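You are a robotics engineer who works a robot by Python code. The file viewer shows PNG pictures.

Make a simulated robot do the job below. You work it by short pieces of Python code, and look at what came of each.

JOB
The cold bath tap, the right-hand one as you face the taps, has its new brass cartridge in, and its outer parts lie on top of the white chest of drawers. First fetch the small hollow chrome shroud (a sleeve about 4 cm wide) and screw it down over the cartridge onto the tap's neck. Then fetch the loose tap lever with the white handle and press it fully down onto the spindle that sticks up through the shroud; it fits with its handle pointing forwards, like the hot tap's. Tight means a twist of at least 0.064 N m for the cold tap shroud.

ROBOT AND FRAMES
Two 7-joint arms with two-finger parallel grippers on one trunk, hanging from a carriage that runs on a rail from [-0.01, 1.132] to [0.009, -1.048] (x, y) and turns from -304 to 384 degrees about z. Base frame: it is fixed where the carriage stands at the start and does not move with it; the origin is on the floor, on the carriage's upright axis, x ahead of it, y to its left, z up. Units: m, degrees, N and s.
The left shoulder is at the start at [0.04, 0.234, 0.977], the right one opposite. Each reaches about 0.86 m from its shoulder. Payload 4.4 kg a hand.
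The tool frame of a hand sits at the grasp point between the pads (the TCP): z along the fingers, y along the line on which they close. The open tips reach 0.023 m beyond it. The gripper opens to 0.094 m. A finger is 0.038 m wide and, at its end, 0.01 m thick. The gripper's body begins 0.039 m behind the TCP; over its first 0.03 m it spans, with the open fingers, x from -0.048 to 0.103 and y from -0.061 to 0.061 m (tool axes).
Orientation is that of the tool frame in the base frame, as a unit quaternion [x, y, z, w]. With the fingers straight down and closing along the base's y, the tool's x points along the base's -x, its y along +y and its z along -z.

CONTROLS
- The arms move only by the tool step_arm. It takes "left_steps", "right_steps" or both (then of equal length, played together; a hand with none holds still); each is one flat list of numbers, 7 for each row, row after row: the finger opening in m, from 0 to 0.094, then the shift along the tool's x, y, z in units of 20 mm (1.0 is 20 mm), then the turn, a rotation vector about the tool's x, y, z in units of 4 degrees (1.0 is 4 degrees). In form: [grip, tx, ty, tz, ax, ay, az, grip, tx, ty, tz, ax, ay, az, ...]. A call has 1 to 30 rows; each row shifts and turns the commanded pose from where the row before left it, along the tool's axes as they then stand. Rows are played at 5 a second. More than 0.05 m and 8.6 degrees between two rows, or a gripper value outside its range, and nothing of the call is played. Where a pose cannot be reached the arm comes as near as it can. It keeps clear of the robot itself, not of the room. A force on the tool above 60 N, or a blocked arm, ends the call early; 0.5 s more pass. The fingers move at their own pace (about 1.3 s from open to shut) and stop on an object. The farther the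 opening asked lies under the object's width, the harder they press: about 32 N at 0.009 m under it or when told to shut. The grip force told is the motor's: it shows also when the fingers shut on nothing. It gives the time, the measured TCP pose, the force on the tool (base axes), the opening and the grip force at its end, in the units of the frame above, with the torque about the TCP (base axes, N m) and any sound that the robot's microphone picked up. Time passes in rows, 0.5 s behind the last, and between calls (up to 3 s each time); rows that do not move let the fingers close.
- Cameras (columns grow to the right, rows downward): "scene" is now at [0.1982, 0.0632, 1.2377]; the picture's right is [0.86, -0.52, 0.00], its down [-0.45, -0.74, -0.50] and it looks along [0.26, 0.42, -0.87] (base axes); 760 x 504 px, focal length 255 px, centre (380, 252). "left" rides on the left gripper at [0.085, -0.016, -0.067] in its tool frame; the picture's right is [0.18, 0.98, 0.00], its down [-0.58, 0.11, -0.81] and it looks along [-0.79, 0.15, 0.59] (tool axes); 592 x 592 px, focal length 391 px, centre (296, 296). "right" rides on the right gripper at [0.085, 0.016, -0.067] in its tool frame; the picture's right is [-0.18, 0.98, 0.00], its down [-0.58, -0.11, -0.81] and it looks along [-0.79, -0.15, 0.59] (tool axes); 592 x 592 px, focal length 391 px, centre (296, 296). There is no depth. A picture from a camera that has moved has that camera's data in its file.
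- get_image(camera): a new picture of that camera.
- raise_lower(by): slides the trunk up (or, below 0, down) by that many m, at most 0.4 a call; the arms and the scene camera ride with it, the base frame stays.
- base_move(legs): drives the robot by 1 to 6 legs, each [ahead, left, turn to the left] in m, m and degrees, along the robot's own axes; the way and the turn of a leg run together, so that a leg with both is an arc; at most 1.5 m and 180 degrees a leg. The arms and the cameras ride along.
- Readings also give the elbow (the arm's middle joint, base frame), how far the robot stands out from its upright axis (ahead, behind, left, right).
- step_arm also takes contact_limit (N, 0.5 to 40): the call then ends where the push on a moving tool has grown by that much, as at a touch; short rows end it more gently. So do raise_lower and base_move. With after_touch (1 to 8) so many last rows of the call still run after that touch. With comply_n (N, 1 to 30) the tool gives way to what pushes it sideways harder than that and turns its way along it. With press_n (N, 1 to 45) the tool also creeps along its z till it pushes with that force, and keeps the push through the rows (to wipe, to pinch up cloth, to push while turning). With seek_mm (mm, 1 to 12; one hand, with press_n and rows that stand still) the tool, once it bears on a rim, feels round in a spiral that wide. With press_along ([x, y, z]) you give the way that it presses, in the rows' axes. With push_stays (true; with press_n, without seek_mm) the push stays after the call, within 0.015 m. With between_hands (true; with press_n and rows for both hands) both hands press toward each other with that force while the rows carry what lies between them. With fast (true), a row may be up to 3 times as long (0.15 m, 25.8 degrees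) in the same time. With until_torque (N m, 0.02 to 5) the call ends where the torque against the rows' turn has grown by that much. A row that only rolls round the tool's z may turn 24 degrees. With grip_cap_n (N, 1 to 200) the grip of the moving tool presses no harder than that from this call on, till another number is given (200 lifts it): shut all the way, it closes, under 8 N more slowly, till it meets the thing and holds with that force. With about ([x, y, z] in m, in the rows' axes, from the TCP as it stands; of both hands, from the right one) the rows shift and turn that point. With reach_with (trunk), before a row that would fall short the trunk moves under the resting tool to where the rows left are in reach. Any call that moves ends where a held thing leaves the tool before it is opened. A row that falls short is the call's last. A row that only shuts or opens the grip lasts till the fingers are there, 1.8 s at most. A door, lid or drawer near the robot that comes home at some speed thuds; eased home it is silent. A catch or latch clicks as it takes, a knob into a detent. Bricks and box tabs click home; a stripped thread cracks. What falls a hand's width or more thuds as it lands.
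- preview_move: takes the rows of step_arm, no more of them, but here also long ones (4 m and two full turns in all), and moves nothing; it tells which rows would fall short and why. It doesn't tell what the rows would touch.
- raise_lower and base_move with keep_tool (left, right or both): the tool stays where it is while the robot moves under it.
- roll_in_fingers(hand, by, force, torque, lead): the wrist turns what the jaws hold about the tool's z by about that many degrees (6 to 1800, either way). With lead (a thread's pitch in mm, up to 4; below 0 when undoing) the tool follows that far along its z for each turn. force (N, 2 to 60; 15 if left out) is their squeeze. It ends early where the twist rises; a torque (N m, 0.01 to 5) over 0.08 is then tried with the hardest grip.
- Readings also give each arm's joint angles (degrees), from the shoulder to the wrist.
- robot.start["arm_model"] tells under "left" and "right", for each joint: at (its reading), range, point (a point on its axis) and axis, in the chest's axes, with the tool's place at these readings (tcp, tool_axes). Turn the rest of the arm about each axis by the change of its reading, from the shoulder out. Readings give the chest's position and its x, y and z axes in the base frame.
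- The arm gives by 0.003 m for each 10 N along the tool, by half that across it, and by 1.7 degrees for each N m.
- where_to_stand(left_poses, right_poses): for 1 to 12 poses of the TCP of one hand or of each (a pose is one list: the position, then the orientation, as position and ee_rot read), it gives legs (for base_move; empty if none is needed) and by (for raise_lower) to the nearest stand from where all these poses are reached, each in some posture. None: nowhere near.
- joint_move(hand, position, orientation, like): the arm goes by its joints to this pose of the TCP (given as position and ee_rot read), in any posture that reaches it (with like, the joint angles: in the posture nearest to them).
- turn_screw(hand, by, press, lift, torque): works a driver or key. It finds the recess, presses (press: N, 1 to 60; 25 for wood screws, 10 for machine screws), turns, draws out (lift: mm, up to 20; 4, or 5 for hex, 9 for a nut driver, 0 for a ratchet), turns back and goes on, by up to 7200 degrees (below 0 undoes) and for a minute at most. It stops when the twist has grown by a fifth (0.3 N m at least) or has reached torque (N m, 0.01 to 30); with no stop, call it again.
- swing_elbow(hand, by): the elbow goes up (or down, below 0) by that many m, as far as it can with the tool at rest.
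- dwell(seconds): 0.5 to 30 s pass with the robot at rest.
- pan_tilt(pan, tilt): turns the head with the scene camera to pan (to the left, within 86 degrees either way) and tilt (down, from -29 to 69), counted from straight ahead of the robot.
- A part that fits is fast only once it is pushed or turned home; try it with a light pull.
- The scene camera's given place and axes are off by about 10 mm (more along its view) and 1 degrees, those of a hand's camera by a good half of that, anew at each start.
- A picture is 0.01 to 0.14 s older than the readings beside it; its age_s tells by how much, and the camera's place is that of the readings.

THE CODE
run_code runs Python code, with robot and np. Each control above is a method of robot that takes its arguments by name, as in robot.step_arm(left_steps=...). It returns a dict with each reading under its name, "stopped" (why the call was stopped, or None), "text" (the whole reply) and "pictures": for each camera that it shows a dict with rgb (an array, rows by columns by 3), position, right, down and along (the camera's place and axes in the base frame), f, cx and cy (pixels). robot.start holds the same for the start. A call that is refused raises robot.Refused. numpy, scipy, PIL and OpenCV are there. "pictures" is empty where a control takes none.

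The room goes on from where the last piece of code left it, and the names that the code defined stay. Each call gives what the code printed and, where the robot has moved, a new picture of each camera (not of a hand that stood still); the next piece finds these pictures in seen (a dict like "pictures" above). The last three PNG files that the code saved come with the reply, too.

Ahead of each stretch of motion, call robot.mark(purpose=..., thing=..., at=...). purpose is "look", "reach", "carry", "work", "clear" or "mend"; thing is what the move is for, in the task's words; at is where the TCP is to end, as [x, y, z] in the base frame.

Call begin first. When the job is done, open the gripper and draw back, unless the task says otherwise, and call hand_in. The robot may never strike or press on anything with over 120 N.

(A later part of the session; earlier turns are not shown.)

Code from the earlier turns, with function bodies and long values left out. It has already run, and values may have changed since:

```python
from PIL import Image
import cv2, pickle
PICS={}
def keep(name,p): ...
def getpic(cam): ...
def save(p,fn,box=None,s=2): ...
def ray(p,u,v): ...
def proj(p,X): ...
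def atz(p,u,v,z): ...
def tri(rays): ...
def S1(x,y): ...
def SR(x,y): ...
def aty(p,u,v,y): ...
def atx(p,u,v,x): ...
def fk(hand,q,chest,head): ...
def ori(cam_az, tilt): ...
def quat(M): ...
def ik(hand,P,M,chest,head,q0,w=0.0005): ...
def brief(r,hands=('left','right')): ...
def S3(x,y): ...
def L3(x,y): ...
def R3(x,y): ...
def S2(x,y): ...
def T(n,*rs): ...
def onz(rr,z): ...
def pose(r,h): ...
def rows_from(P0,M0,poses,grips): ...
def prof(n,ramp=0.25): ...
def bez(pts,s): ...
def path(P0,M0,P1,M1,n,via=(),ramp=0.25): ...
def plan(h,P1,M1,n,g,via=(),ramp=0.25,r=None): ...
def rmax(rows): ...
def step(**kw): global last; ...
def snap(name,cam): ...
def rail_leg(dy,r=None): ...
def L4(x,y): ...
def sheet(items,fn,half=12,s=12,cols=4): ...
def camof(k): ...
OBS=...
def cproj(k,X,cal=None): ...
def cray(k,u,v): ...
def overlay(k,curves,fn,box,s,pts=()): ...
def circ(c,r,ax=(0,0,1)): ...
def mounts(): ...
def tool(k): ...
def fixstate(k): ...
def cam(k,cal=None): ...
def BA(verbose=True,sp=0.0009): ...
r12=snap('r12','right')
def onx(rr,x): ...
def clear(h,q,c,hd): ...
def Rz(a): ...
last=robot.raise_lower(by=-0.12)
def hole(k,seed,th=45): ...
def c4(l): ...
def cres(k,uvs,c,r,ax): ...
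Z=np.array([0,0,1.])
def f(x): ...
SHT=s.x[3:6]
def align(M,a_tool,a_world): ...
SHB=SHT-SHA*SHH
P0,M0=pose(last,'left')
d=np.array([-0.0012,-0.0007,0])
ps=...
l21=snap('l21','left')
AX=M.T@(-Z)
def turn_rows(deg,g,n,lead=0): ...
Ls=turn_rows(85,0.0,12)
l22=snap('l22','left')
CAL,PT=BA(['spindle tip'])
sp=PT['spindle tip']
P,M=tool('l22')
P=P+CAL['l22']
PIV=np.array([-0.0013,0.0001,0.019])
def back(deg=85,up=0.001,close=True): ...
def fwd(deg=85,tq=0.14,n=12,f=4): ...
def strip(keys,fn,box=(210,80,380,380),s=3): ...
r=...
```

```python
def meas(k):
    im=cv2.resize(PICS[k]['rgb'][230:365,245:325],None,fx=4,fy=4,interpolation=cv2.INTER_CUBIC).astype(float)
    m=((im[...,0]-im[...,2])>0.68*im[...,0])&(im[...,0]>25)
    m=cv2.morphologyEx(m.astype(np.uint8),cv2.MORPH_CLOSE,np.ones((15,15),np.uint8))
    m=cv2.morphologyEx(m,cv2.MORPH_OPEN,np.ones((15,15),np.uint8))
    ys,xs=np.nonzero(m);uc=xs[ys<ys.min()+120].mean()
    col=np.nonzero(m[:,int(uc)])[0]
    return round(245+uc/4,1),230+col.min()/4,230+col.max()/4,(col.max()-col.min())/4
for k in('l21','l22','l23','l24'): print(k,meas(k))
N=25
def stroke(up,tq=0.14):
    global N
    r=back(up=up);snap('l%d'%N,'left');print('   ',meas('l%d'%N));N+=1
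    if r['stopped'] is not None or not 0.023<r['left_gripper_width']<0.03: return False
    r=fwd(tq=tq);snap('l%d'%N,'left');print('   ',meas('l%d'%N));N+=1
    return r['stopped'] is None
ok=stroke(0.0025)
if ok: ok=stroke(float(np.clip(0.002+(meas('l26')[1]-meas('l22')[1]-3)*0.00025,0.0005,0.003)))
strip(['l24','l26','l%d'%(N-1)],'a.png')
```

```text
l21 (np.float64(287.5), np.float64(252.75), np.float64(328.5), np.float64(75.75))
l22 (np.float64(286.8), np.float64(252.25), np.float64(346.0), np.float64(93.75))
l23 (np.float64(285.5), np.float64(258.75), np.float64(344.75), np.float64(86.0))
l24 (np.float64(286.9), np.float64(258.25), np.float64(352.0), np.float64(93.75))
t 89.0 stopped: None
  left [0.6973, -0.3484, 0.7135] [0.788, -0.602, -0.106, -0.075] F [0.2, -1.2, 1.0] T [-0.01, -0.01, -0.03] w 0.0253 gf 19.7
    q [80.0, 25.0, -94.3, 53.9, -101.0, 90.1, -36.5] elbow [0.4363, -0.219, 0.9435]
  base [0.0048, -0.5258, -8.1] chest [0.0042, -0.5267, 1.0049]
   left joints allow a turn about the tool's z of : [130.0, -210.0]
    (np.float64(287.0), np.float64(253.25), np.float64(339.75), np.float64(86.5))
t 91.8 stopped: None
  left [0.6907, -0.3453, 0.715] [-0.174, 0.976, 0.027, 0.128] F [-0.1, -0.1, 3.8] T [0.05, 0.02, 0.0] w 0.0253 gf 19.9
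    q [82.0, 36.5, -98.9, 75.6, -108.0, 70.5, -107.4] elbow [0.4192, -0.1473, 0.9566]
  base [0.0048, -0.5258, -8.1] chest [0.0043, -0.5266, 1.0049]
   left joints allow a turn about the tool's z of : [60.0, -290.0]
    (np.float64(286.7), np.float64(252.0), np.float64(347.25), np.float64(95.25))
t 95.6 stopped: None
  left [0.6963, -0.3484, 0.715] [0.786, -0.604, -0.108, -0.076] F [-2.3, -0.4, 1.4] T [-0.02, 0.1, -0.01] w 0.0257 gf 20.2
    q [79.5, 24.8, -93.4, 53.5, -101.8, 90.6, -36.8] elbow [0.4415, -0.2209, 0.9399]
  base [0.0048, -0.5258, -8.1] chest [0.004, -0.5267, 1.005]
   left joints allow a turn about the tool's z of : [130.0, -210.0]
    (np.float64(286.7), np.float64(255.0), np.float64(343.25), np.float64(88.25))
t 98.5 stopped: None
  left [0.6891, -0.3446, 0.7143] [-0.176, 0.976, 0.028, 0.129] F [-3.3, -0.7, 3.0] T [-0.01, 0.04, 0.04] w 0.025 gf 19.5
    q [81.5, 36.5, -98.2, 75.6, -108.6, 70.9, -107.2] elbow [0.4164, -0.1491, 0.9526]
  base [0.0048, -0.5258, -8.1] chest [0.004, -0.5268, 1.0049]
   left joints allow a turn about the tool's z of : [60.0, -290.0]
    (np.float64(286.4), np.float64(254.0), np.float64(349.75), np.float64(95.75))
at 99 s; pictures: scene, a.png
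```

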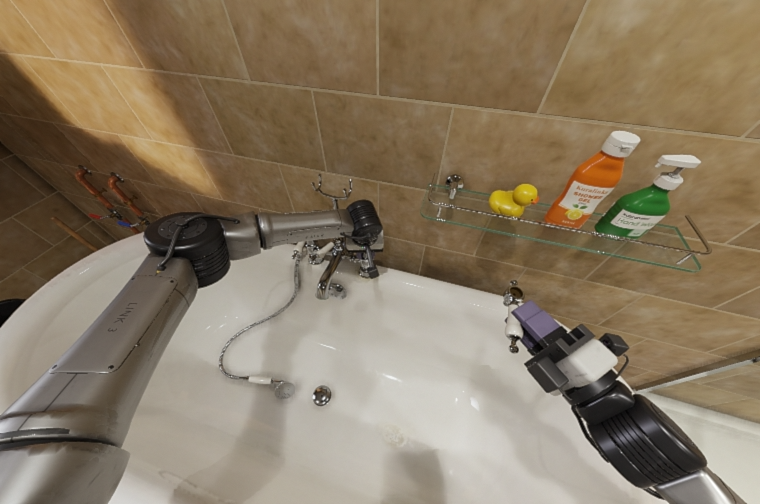

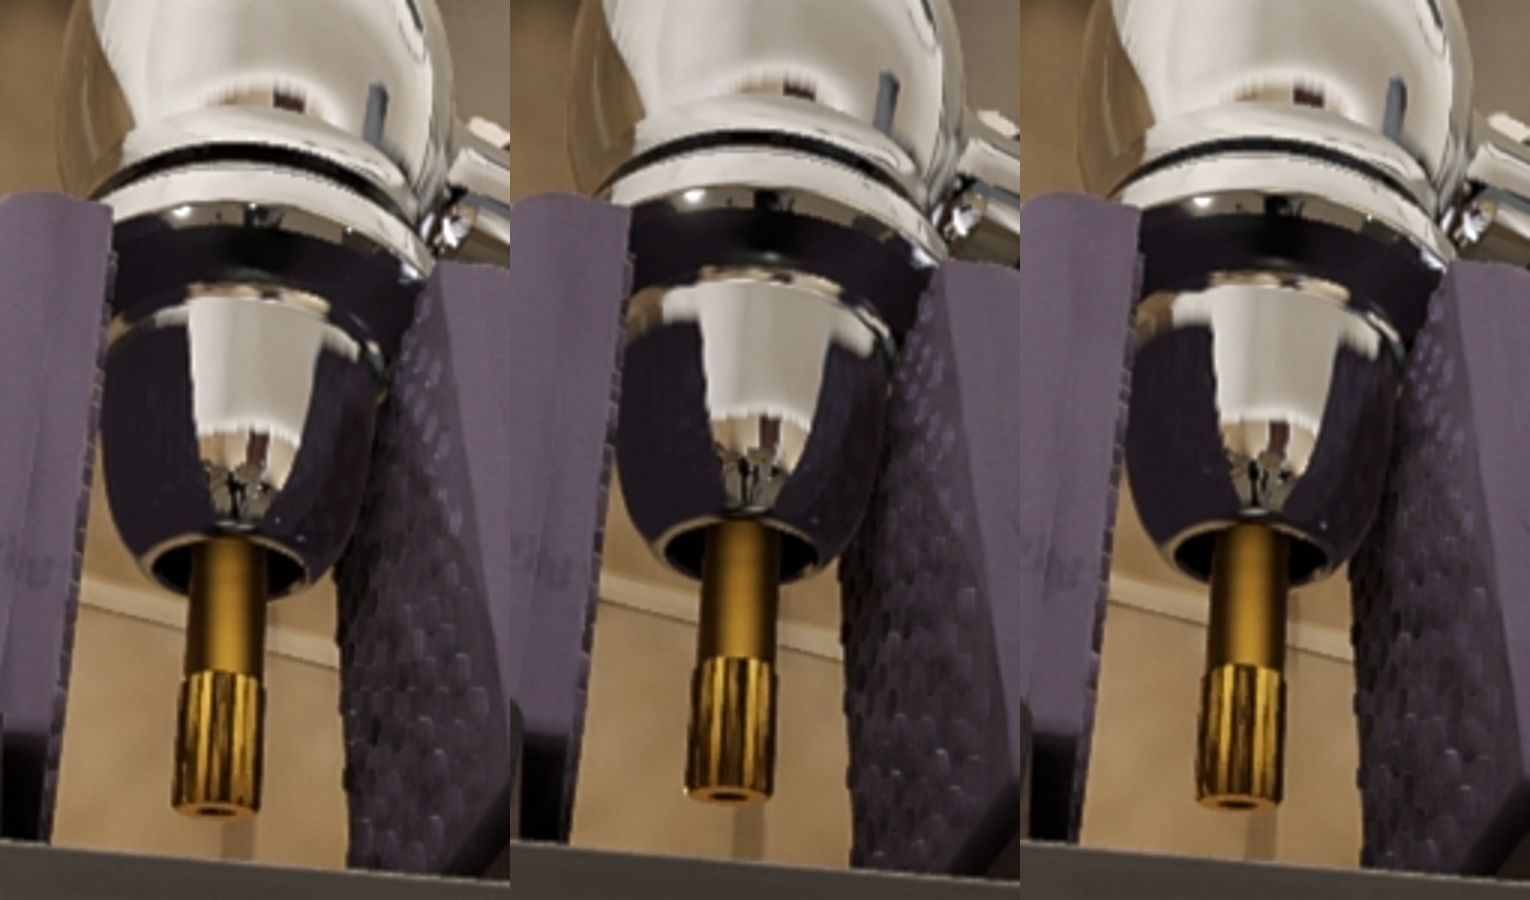

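```python
def back(deg=85,up=0.001,close=True):
    P,M=pose(last,'left');Fh=np.array(last['left_force'])*[1,1,0]
    sh_=-AX*up+M.T@np.clip(Fh*0.00015,-0.0007,0.0007)
    rows=[0.036,*(sh_/0.02),0,0,0]+turn_rows(-deg,0.036,max(3,int(np.ceil(deg/7.1))))+([0.0]*7 if close else [])
    return step(left_steps=[float(v) for v in rows],about=PIV.tolist())
for i in range(3):
    ok=stroke(float(np.clip(0.0016+(meas('l%d'%(N-1))[1]-253.5)*0.00025,0.0005,0.003)))
    if not ok: break
strip(['l28','l%d'%(N-2),'l%d'%(N-1)],'a.png')
print(last['text'])
```

```text
t 102.4 stopped: None
  left [0.6961, -0.3484, 0.7151] [0.788, -0.601, -0.106, -0.078] F [1.0, 0.1, -0.4] T [-0.02, 0.0, 0.01] w 0.025 gf 19.2
    q [79.3, 25.2, -92.6, 54.2, -102.6, 90.9, -36.4] elbow [0.4376, -0.2197, 0.9376]
  base [0.0047, -0.5258, -8.1] chest [0.0042, -0.5267, 1.0049]
   left joints allow a turn about the tool's z of : [130.0, -210.0]
    (np.float64(287.4), np.float64(247.5), np.float64(337.25), np.float64(89.75))
t 105.2 stopped: None
  left [0.6899, -0.3433, 0.7154] [-0.177, 0.975, 0.027, 0.131] F [1.3, -0.7, 2.0] T [-0.05, -0.04, 0.02] w 0.0248 gf 19.3
    q [81.2, 36.7, -97.5, 75.9, -109.2, 71.1, -107.0] elbow [0.4183, -0.1476, 0.953]
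  base [0.0048, -0.5258, -8.1] chest [0.0047, -0.5267, 1.0049]
   left joints allow a turn about the tool's z of : [60.0, -290.0]
    (np.float64(287.0), np.float64(247.0), np.float64(344.75), np.float64(97.75))
t 109.5 stopped: None
  left [0.6965, -0.3481, 0.7134] [0.788, -0.602, -0.106, -0.076] F [3.6, 0.4, 0.5] T [-0.02, 0.04, -0.04] w 0.0259 gf 20.7
    q [78.8, 25.1, -91.8, 54.1, -103.1, 91.0, -36.6] elbow [0.4341, -0.2163, 0.9355]
  base [0.0048, -0.5258, -8.1] chest [0.0046, -0.5267, 1.0049]
   left joints allow a turn about the tool's z of : [130.0, -210.0]
    (np.float64(288.8), np.float64(237.75), np.float64(346.5), np.float64(108.75))
t 112.3 stopped: None
  left [0.6909, -0.3443, 0.7116] [-0.175, 0.975, 0.027, 0.132] F [3.6, -1.6, 2.6] T [0.06, -0.06, 0.0] w 0.0258 gf 20.0
    q [80.7, 36.7, -97.0, 75.8, -109.6, 71.3, -107.2] elbow [0.4153, -0.148, 0.9505]
  base [0.0048, -0.5259, -8.1] chest [0.0057, -0.5268, 1.0049]
   left joints allow a turn about the tool's z of : [60.0, -310.0]
    (np.float64(287.2), np.float64(252.75), np.float64(352.5), np.float64(99.75))
t 116.7 stopped: None
  left [0.6962, -0.3485, 0.7114] [0.788, -0.602, -0.105, -0.075] F [3.3, 0.1, -0.6] T [0.0, 0.01, -0.01] w 0.0264 gf 18.8
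    q [78.4, 25.1, -91.1, 54.0, -103.6, 91.1, -36.6] elbow [0.4363, -0.2194, 0.9319]
  base [0.0048, -0.5258, -8.1] chest [0.0053, -0.5268, 1.0049]
   left joints allow a turn about the tool's z of : [130.0, -210.0]
    (np.float64(287.5), np.float64(257.5), np.float64(352.25), np.float64(94.75))
t 119.5 stopped: None
  left [0.689, -0.3438, 0.7123] [-0.174, 0.976, 0.026, 0.131] F [0.7, 0.0, 3.3] T [-0.08, 0.05, 0.01] w 0.0264 gf 18.8
    q [80.3, 36.6, -96.5, 75.6, -109.8, 71.3, -107.5] elbow [0.4184, -0.1471, 0.9478]
  base [0.0048, -0.5258, -8.1] chest [0.0054, -0.5266, 1.0049]
   left joints allow a turn about the tool's z of : [60.0, -310.0]
    (np.float64(287.1), np.float64(256.5), np.float64(358.0), np.float64(101.5))
time_s: 119.5
left_position: [0.689, -0.3438, 0.7123]
left_ee_rot: [-0.174, 0.976, 0.026, 0.131]
left_force: [0.7, 0.0, 3.3]
left_wrist_torque: [-0.08, 0.05, 0.01]
left_gripper_width: 0.0264
left_grasp_force: 18.8
left_joint angles: [80.3, 36.6, -96.5, 75.6, -109.8, 71.3, -107.5]
left_elbow: [0.4184, -0.1471, 0.9478]
right_position: [0.4766, -0.6922, 0.9099]
right_ee_rot: [0.655, -0.268, 0.269, -0.653]
right_force: [0.3, -1.1, -1.7]
right_wrist_torque: [-0.05, 0.0, -0.03]
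right_gripper_width: 0.0172
right_grasp_force: 32.3
right_joint angles: [50.3, 52.3, -60.1, 128.0, -162.0, 18.1, 139.9]
right_elbow: [0.1724, -1.068, 0.8562]
left joints allow a turn about the tool's z of: [60.0, -310.0]
trunk travel left (down, up): [-0.302, 0.468]
robot x, y, heading: [0.0048, -0.5258, -8.1]
stands out: [0.691, 0.094, 0.507, 0.591]
chest position: [0.0054, -0.5266, 1.0049]
chest axes: [[0.9904, -0.1379, 0.0003], [0.1379, 0.9904, 0.0003], [-0.0004, -0.0003, 1.0]]
head pan, tilt: [24.9, 50.1]
at 119 s; pictures: scene, a.png
```

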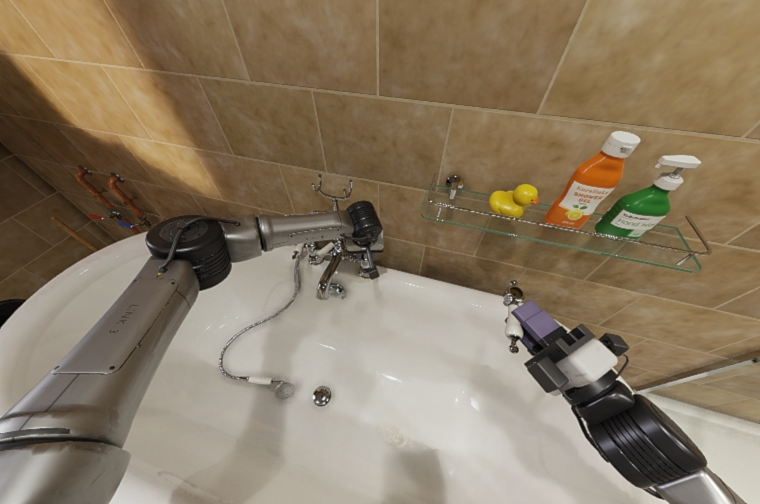

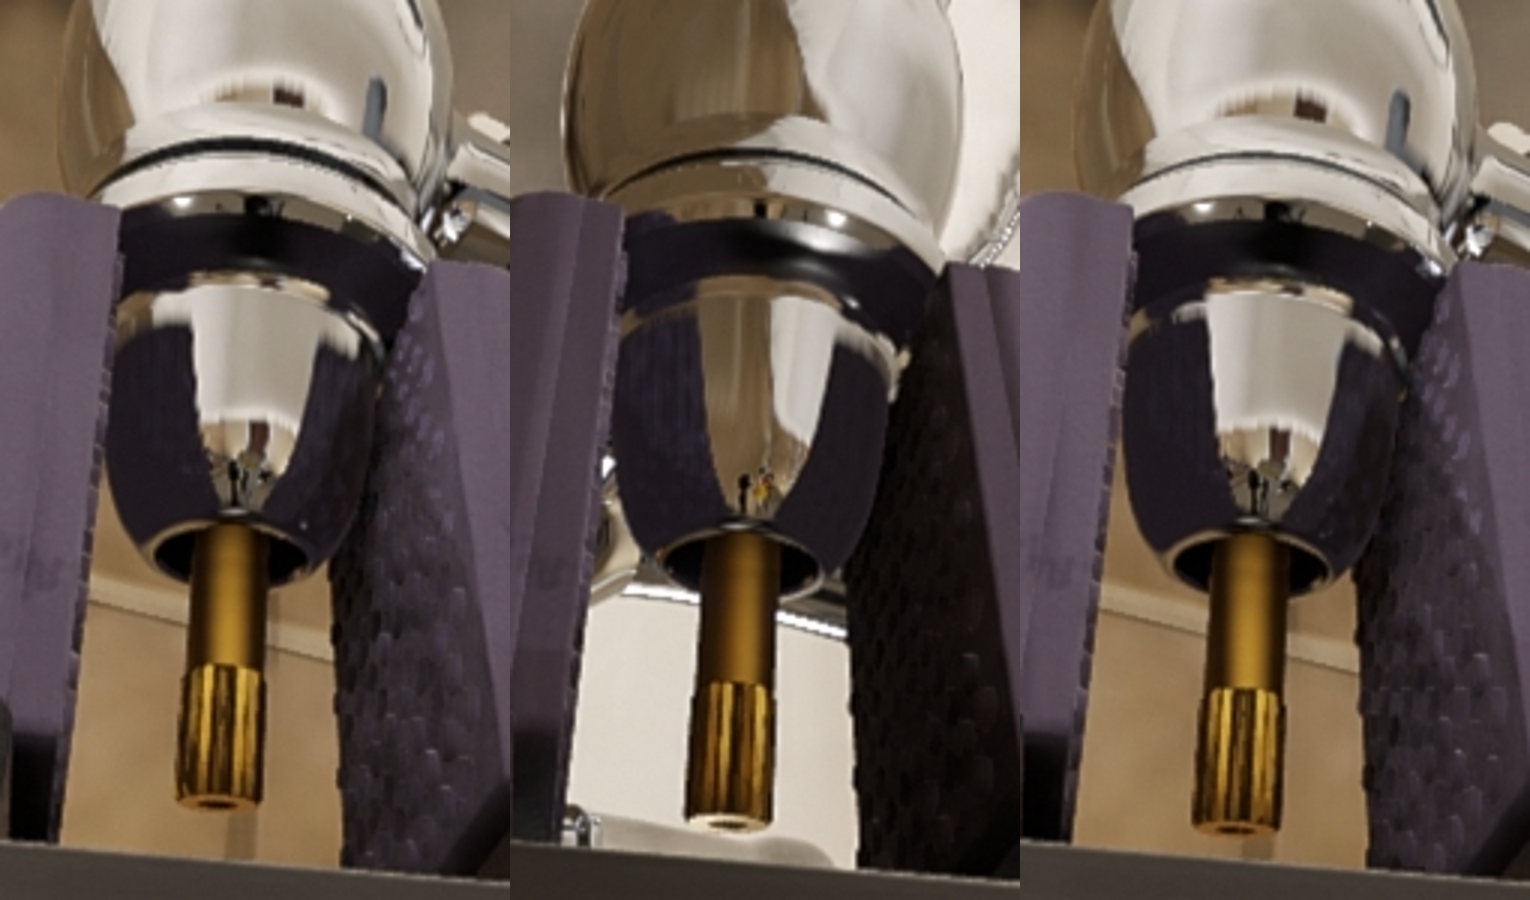

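```python
def back(deg=85,up=0.001,cap=12):
    P,M=pose(last,'left');Fh=np.array(last['left_force'])*[1,1,0]
    sh_=-AX*up+M.T@np.clip(Fh*0.00015,-0.0007,0.0007)
    rows=[0.036,*(sh_/0.02),0,0,0]+turn_rows(-deg,0.036,max(3,int(np.ceil(deg/7.1))))+[0.0]*7
    return step(left_steps=[float(v) for v in rows],about=PIV.tolist(),grip_cap_n=cap)
r=back(up=0.002);snap('l35','left');print(meas('l35'))
assert r['stopped'] is None and 0.023<r['left_gripper_width']<0.03
r=fwd(tq=0.10,n=24,f=3);snap('l36','left');print(meas('l36'))
strip(['l34','l35','l36'],'a.png')
```

```text
t 124.1 stopped: None
  left [0.6969, -0.3475, 0.7119] [0.788, -0.602, -0.109, -0.076] F [0.7, -0.2, 0.7] T [0.0, 0.01, -0.01] w 0.0266 gf 9.7
    q [78.2, 24.8, -90.7, 53.5, -104.1, 91.7, -37.0] elbow [0.4395, -0.2202, 0.9322]
  base [0.0048, -0.5258, -8.1] chest [0.0047, -0.5266, 1.0053]
   left joints allow a turn about the tool's z of : [130.0, -210.0]
(np.float64(287.8), np.float64(256.0), np.float64(352.25), np.float64(96.25))
t 129.4 stopped: None
  left [0.6904, -0.3437, 0.7104] [-0.172, 0.976, 0.026, 0.13] F [1.8, -0.4, 1.5] T [-0.03, -0.04, -0.02] w 0.0265 gf 9.7
    q [80.0, 36.7, -96.0, 75.5, -109.8, 71.5, -108.2] elbow [0.4138, -0.145, 0.945]
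  base [0.0048, -0.5258, -8.1] chest [0.0057, -0.5268, 1.0053]
   left joints allow a turn about the tool's z of : [60.0, -310.0]
(np.float64(287.3), np.float64(256.75), np.float64(359.0), np.float64(102.25))
at 129 s; pictures: scene, a.png
```

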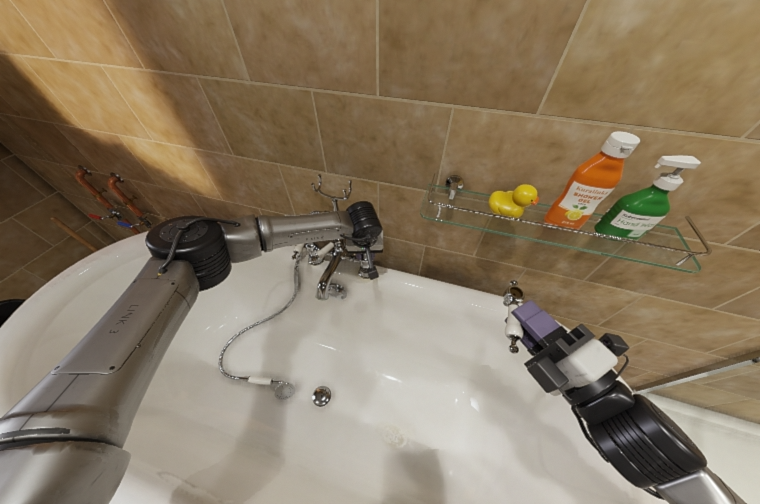

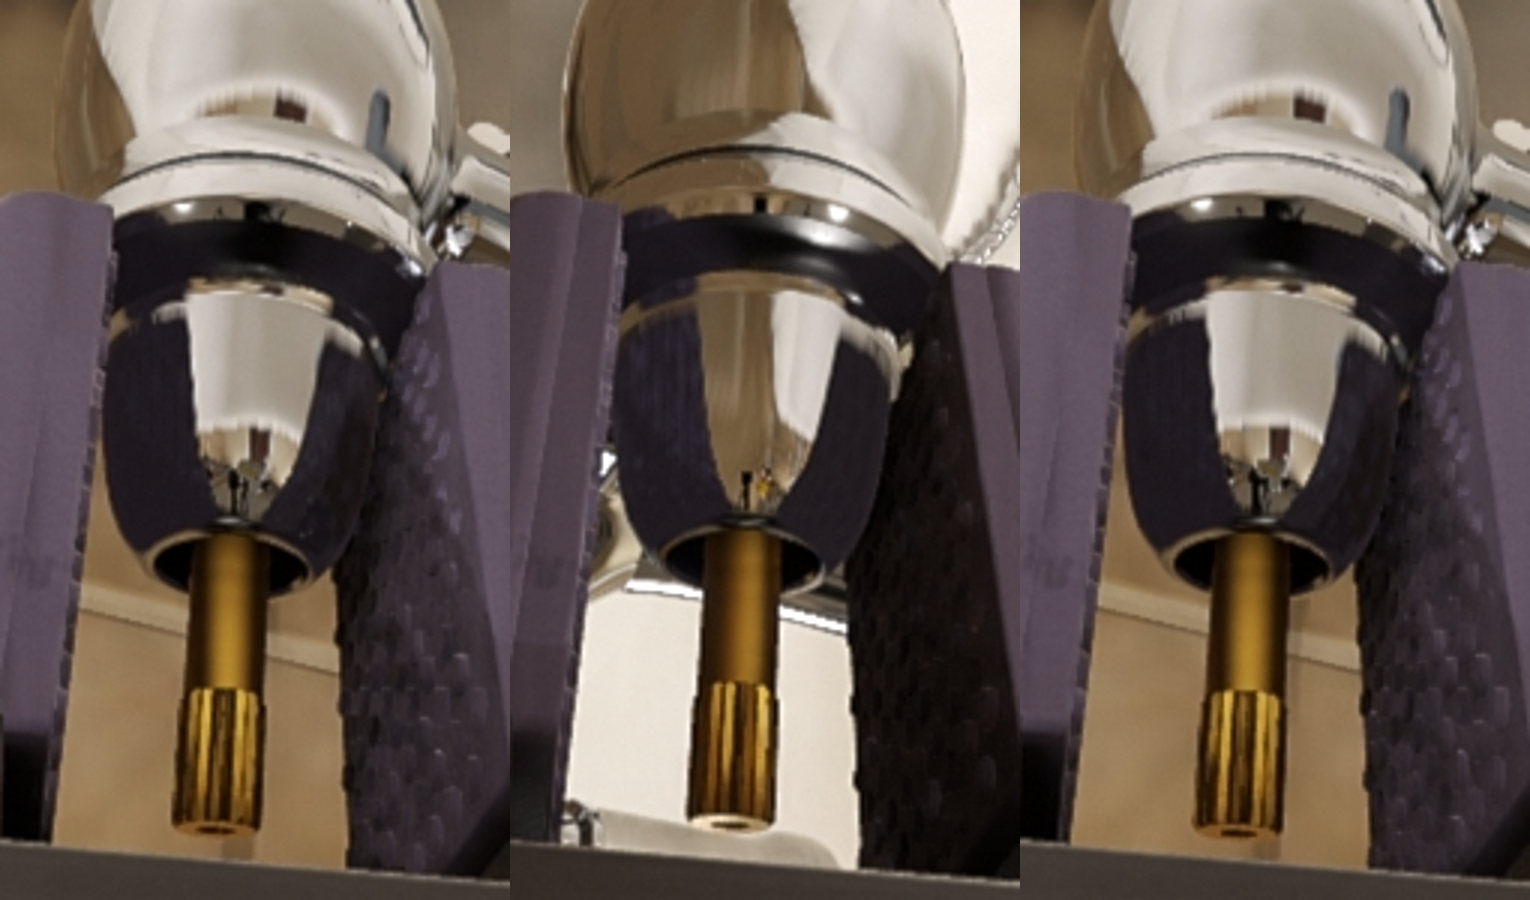

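```python
r=back(up=0.0015,cap=14);snap('l37','left');print(meas('l37'))
assert r['stopped'] is None and 0.023<r['left_gripper_width']<0.03
r=fwd(tq=0.10,n=24,f=3);snap('l38','left');print(meas('l38'))
strip(['l36','l37','l38'],'a.png')
```

```text
t 133.4 stopped: None
  left [0.6964, -0.3484, 0.7128] [0.787, -0.604, -0.104, -0.076] F [1.6, -2.6, 0.6] T [-0.04, -0.04, -0.02] w 0.0257 gf 12.2
    q [77.9, 25.1, -90.0, 54.1, -104.6, 91.5, -36.8] elbow [0.4327, -0.2171, 0.9297]
  base [0.0048, -0.5258, -8.1] chest [0.0052, -0.5268, 1.0053]
   left joints allow a turn about the tool's z of : [130.0, -210.0]
(np.float64(286.5), np.float64(255.25), np.float64(350.75), np.float64(95.5))
t 138.5 stopped: None
  left [0.6892, -0.3443, 0.7128] [-0.175, 0.975, 0.028, 0.132] F [0.1, -0.8, 2.7] T [-0.02, -0.02, 0.01] w 0.0261 gf 11.6
    q [79.8, 36.7, -95.6, 75.7, -110.3, 71.9, -107.6] elbow [0.4139, -0.144, 0.9427]
  base [0.0048, -0.5258, -8.1] chest [0.0053, -0.527, 1.0053]
   left joints allow a turn about the tool's z of : [60.0, -310.0]
(np.float64(286.6), np.float64(254.0), np.float64(356.75), np.float64(102.75))
at 139 s; pictures: scene, a.png
```

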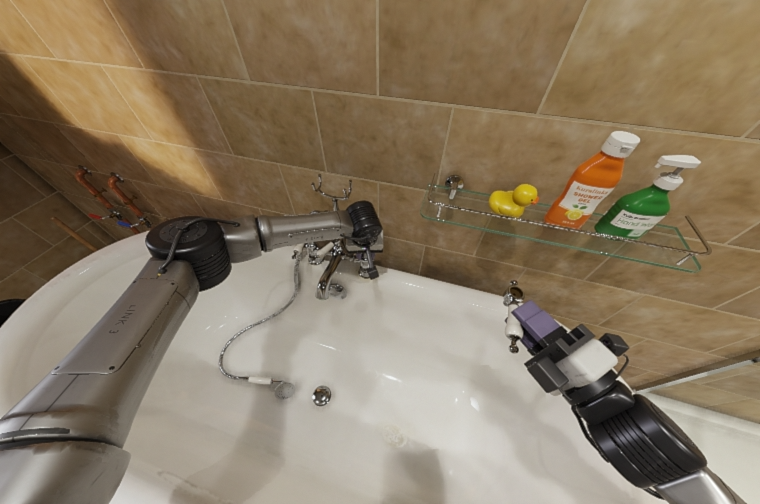

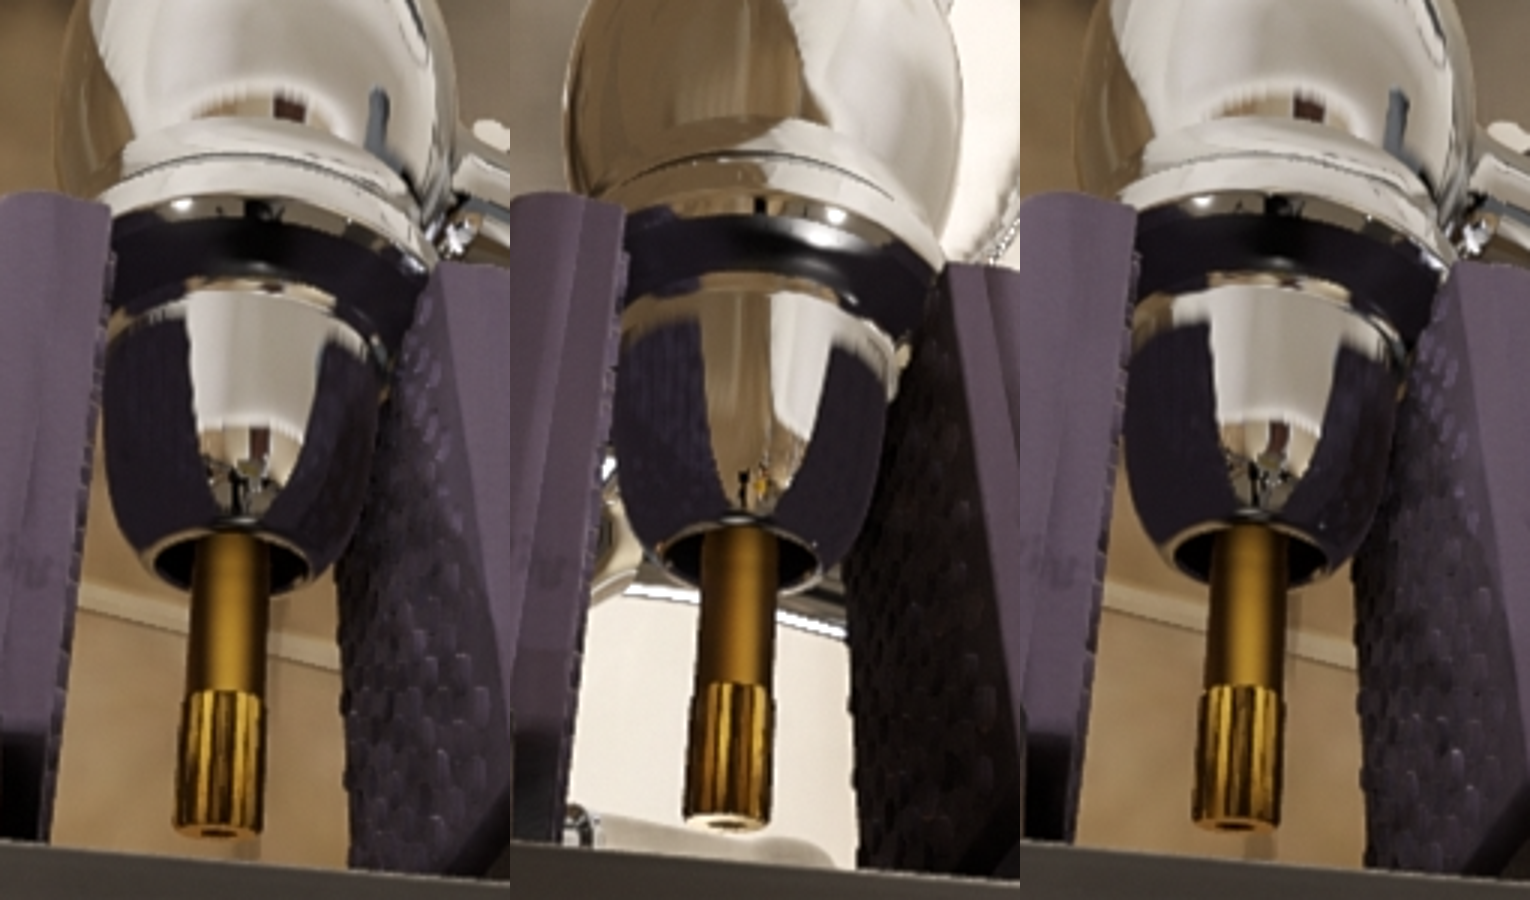

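```python
r=back(up=0.0012,cap=14);snap('l39','left');print(meas('l39'))
assert r['stopped'] is None and 0.023<r['left_gripper_width']<0.03
r=fwd(tq=0.10,n=24,f=3);snap('l40','left');print(meas('l40'))
strip(['l38','l39','l40'],'a.png')
```

```text
t 142.8 stopped: None
  left [0.6952, -0.3476, 0.7123] [0.787, -0.603, -0.108, -0.077] F [2.3, 0.6, -0.8] T [-0.02, -0.05, -0.04] w 0.026 gf 11.3
    q [77.8, 24.8, -89.8, 53.7, -105.0, 92.1, -36.8] elbow [0.4354, -0.2195, 0.934]
  base [0.0048, -0.5258, -8.1] chest [0.0055, -0.5266, 1.0053]
   left joints allow a turn about the tool's z of : [130.0, -210.0]
(np.float64(286.9), np.float64(253.75), np.float64(352.0), np.float64(98.25))
t 147.0 stopped: stopped in row 10 (left hand): the torque grew by the amount asked; the commanded pose is now the measured one
  left [0.6933, -0.3483, 0.7121] [-0.6, 0.789, 0.083, 0.103] F [0.6, -1.0, 1.1] T [0.02, -0.03, -0.06] w 0.0256 gf 11.4
    q [78.8, 29.0, -92.7, 63.6, -108.5, 86.1, -60.3] elbow [0.4306, -0.1922, 0.9357]
  base [0.0048, -0.5258, -8.1] chest [0.0052, -0.5268, 1.0053]
   left joints allow a turn about the tool's z of : [110.0, -240.0]
   stopped in row 10 (left hand) : the torque grew by the amount asked; the commanded pose is now the measured one
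(np.float64(286.4), np.float64(253.25), np.float64(355.75), np.float64(102.5))
at 147 s; pictures: scene, left, a.png
```

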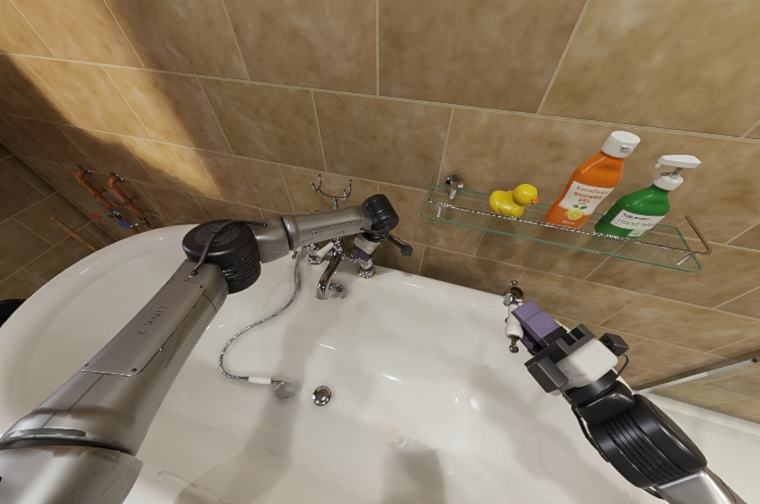

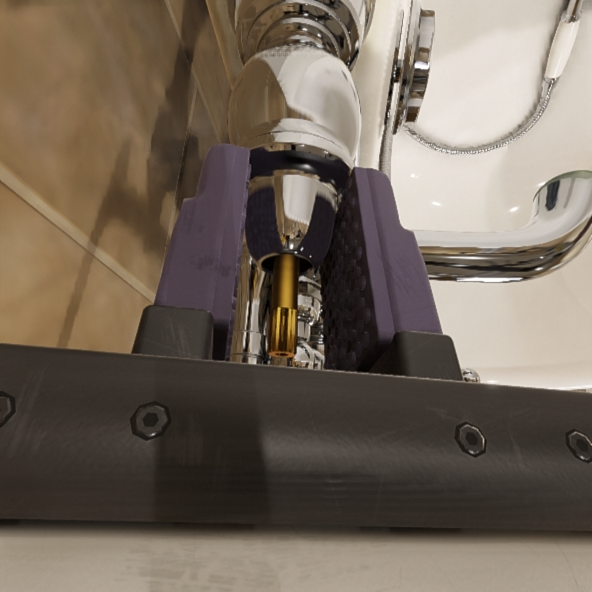

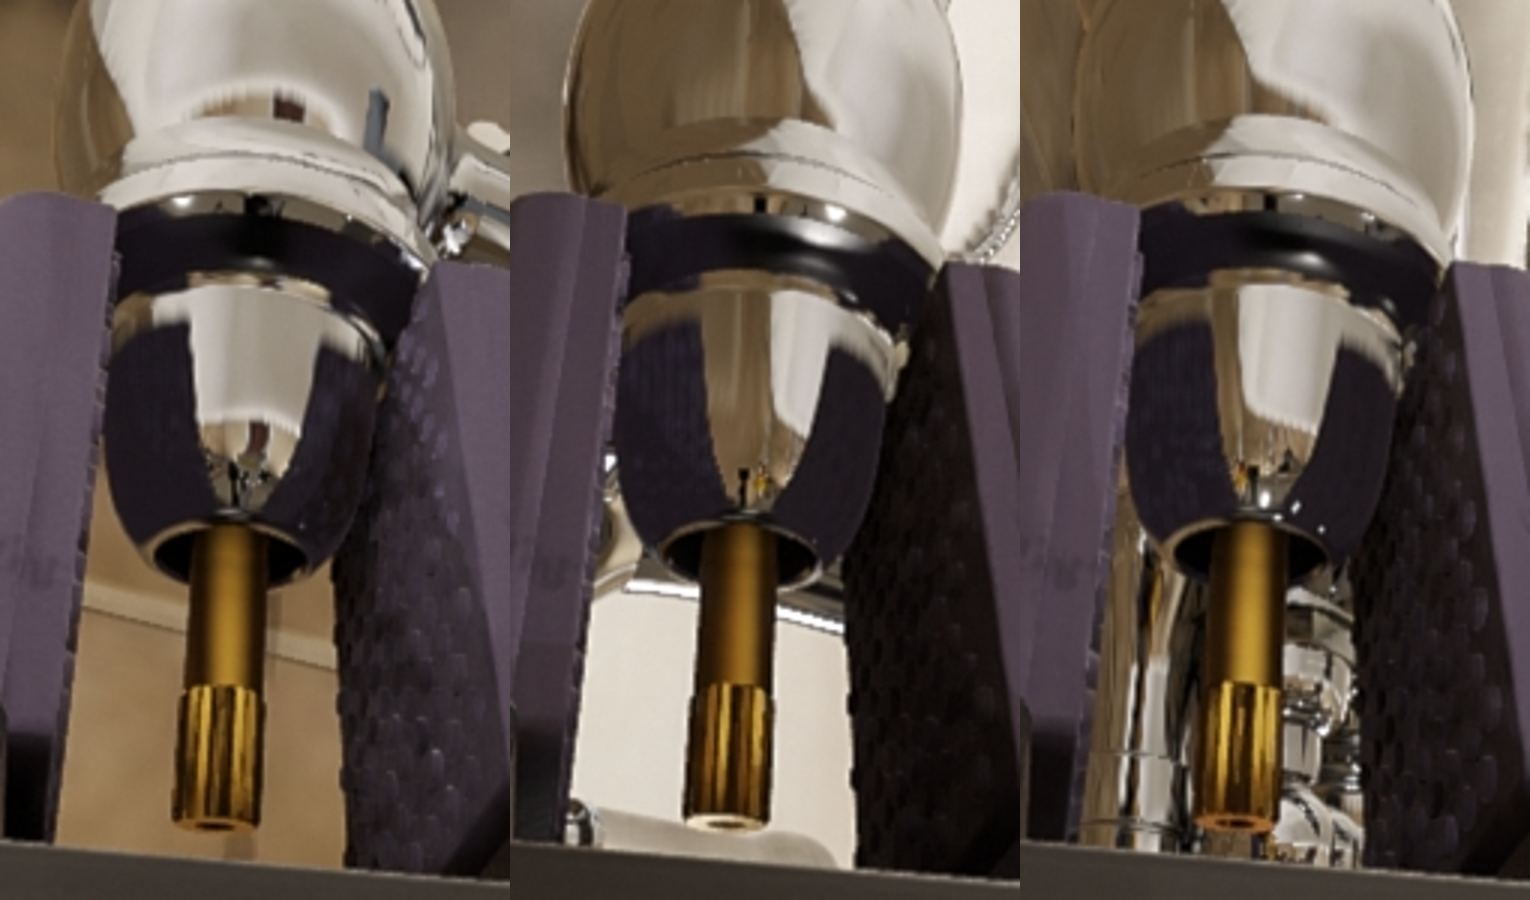

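```python
def twist(r):
    P,M=pose(r,'left');return float((np.array(r['left_wrist_torque'])-np.cross(M@PIV,r['left_force']))[2])
tw=[]
for i in range(6):
    last=robot.step_arm(left_steps=[0.0,0,0,0,*(AX*1.0/4).tolist()],about=PIV.tolist())
    tw.append(twist(last));print(i,round(tw[-1],3),last['left_force'],last['left_wrist_torque'],last['left_ee_rot'],last['stopped'],[k for k in last if 'sound' in k or 'hear' in k])
    if tw[-1]>0.17 or (len(tw)>1 and min(tw[-2:])>0.10): break
```

```text
0 0.113 [0.5, -0.1, 0.6] [0.03, 0.02, 0.11] [-0.594, 0.793, 0.083, 0.104] None []
1 0.083 [0.3, -0.6, -0.3] [-0.03, -0.03, 0.08] [-0.588, 0.798, 0.081, 0.104] None []
2 0.067 [1.1, -0.2, -1.1] [-0.05, -0.01, 0.06] [-0.582, 0.802, 0.079, 0.105] None []
3 0.09 [1.7, 0.0, -0.2] [-0.01, -0.06, 0.08] [-0.573, 0.809, 0.078, 0.109] None []
4 0.08 [-0.1, -0.4, 0.0] [-0.03, -0.08, 0.08] [-0.568, 0.813, 0.077, 0.104] None []
5 0.116 [0.9, -0.5, -0.3] [-0.01, 0.02, 0.11] [-0.56, 0.818, 0.08, 0.106] None []
at 150 s; pictures: scene, left
```

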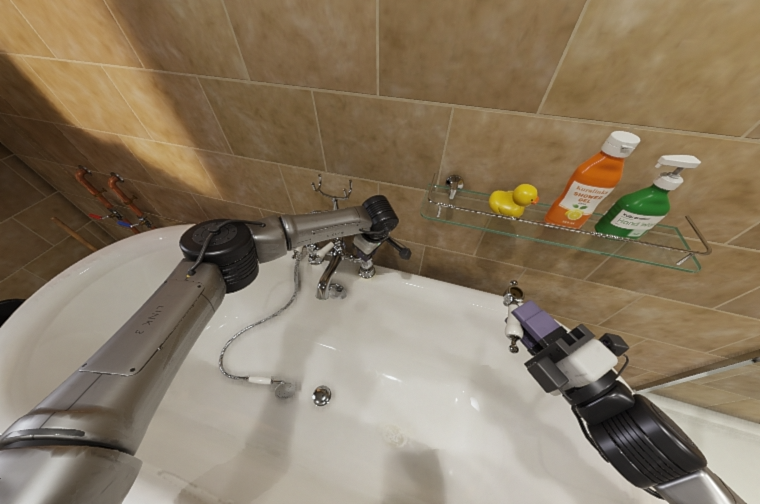

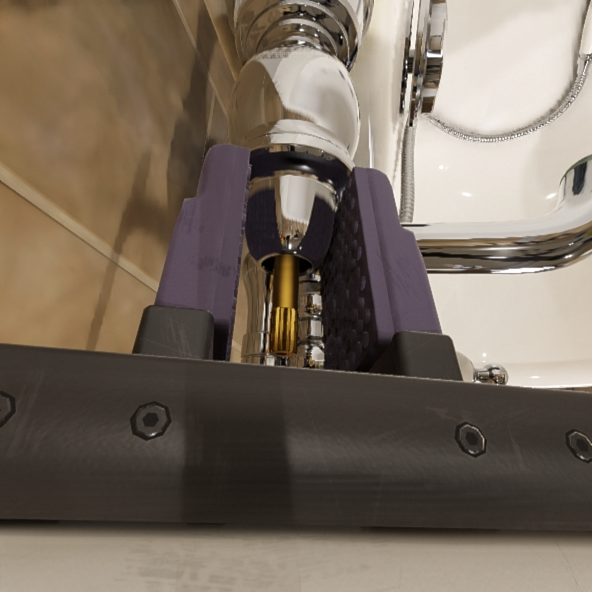

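```python
last=robot.step_arm(left_steps=[0.0,0,0,0,*(AX*1.0/4).tolist()]*4,about=PIV.tolist(),until_torque=0.1)
tw=[twist(last)];print(last['stopped'])
for i in range(3):
    last=robot.dwell(seconds=0.5);tw.append(twist(last))
print(np.round(tw,3),np.mean(tw));brief(last)
snap('l41','left');r41=snap('r41','right')
a=Image.fromarray(r12['rgb']).crop((230,0,430,400)).resize((600,1200),Image.BICUBIC);b=Image.fromarray(r41['rgb']).crop((230,0,430,400)).resize((600,1200),Image.BICUBIC)
Image.fromarray(np.hstack([a,b])).save('a.png')
```

```text
None
[0.108 0.069 0.112 0.079] 0.09184389143399105
t 152.6 stopped: None
  left [0.6926, -0.3485, 0.7126] [-0.53, 0.838, 0.074, 0.107] F [-4.1, -0.8, 2.6] T [0.0, 0.02, 0.1] w 0.0254 gf 12.1
    q [79.1, 30.3, -93.3, 66.3, -109.2, 84.0, -68.5] elbow [0.4275, -0.1849, 0.9374]
  right [0.4763, -0.6924, 0.9103] [0.655, -0.268, 0.269, -0.653] F [0.1, 0.4, -1.0] T [-0.01, 0.01, 0.0] w 0.0172 gf 31.7
    q [50.3, 52.3, -60.1, 128.0, -162.0, 18.1, 139.9] elbow [0.1724, -1.068, 0.8562]
  base [0.0048, -0.5258, -8.1] chest [0.0046, -0.5272, 1.0048]
   left_mean force : [-2.71, -0.62, 2.74]
   right_mean force : [0.16, 0.06, -1.61]
at 153 s; pictures: scene, left, a.png
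```

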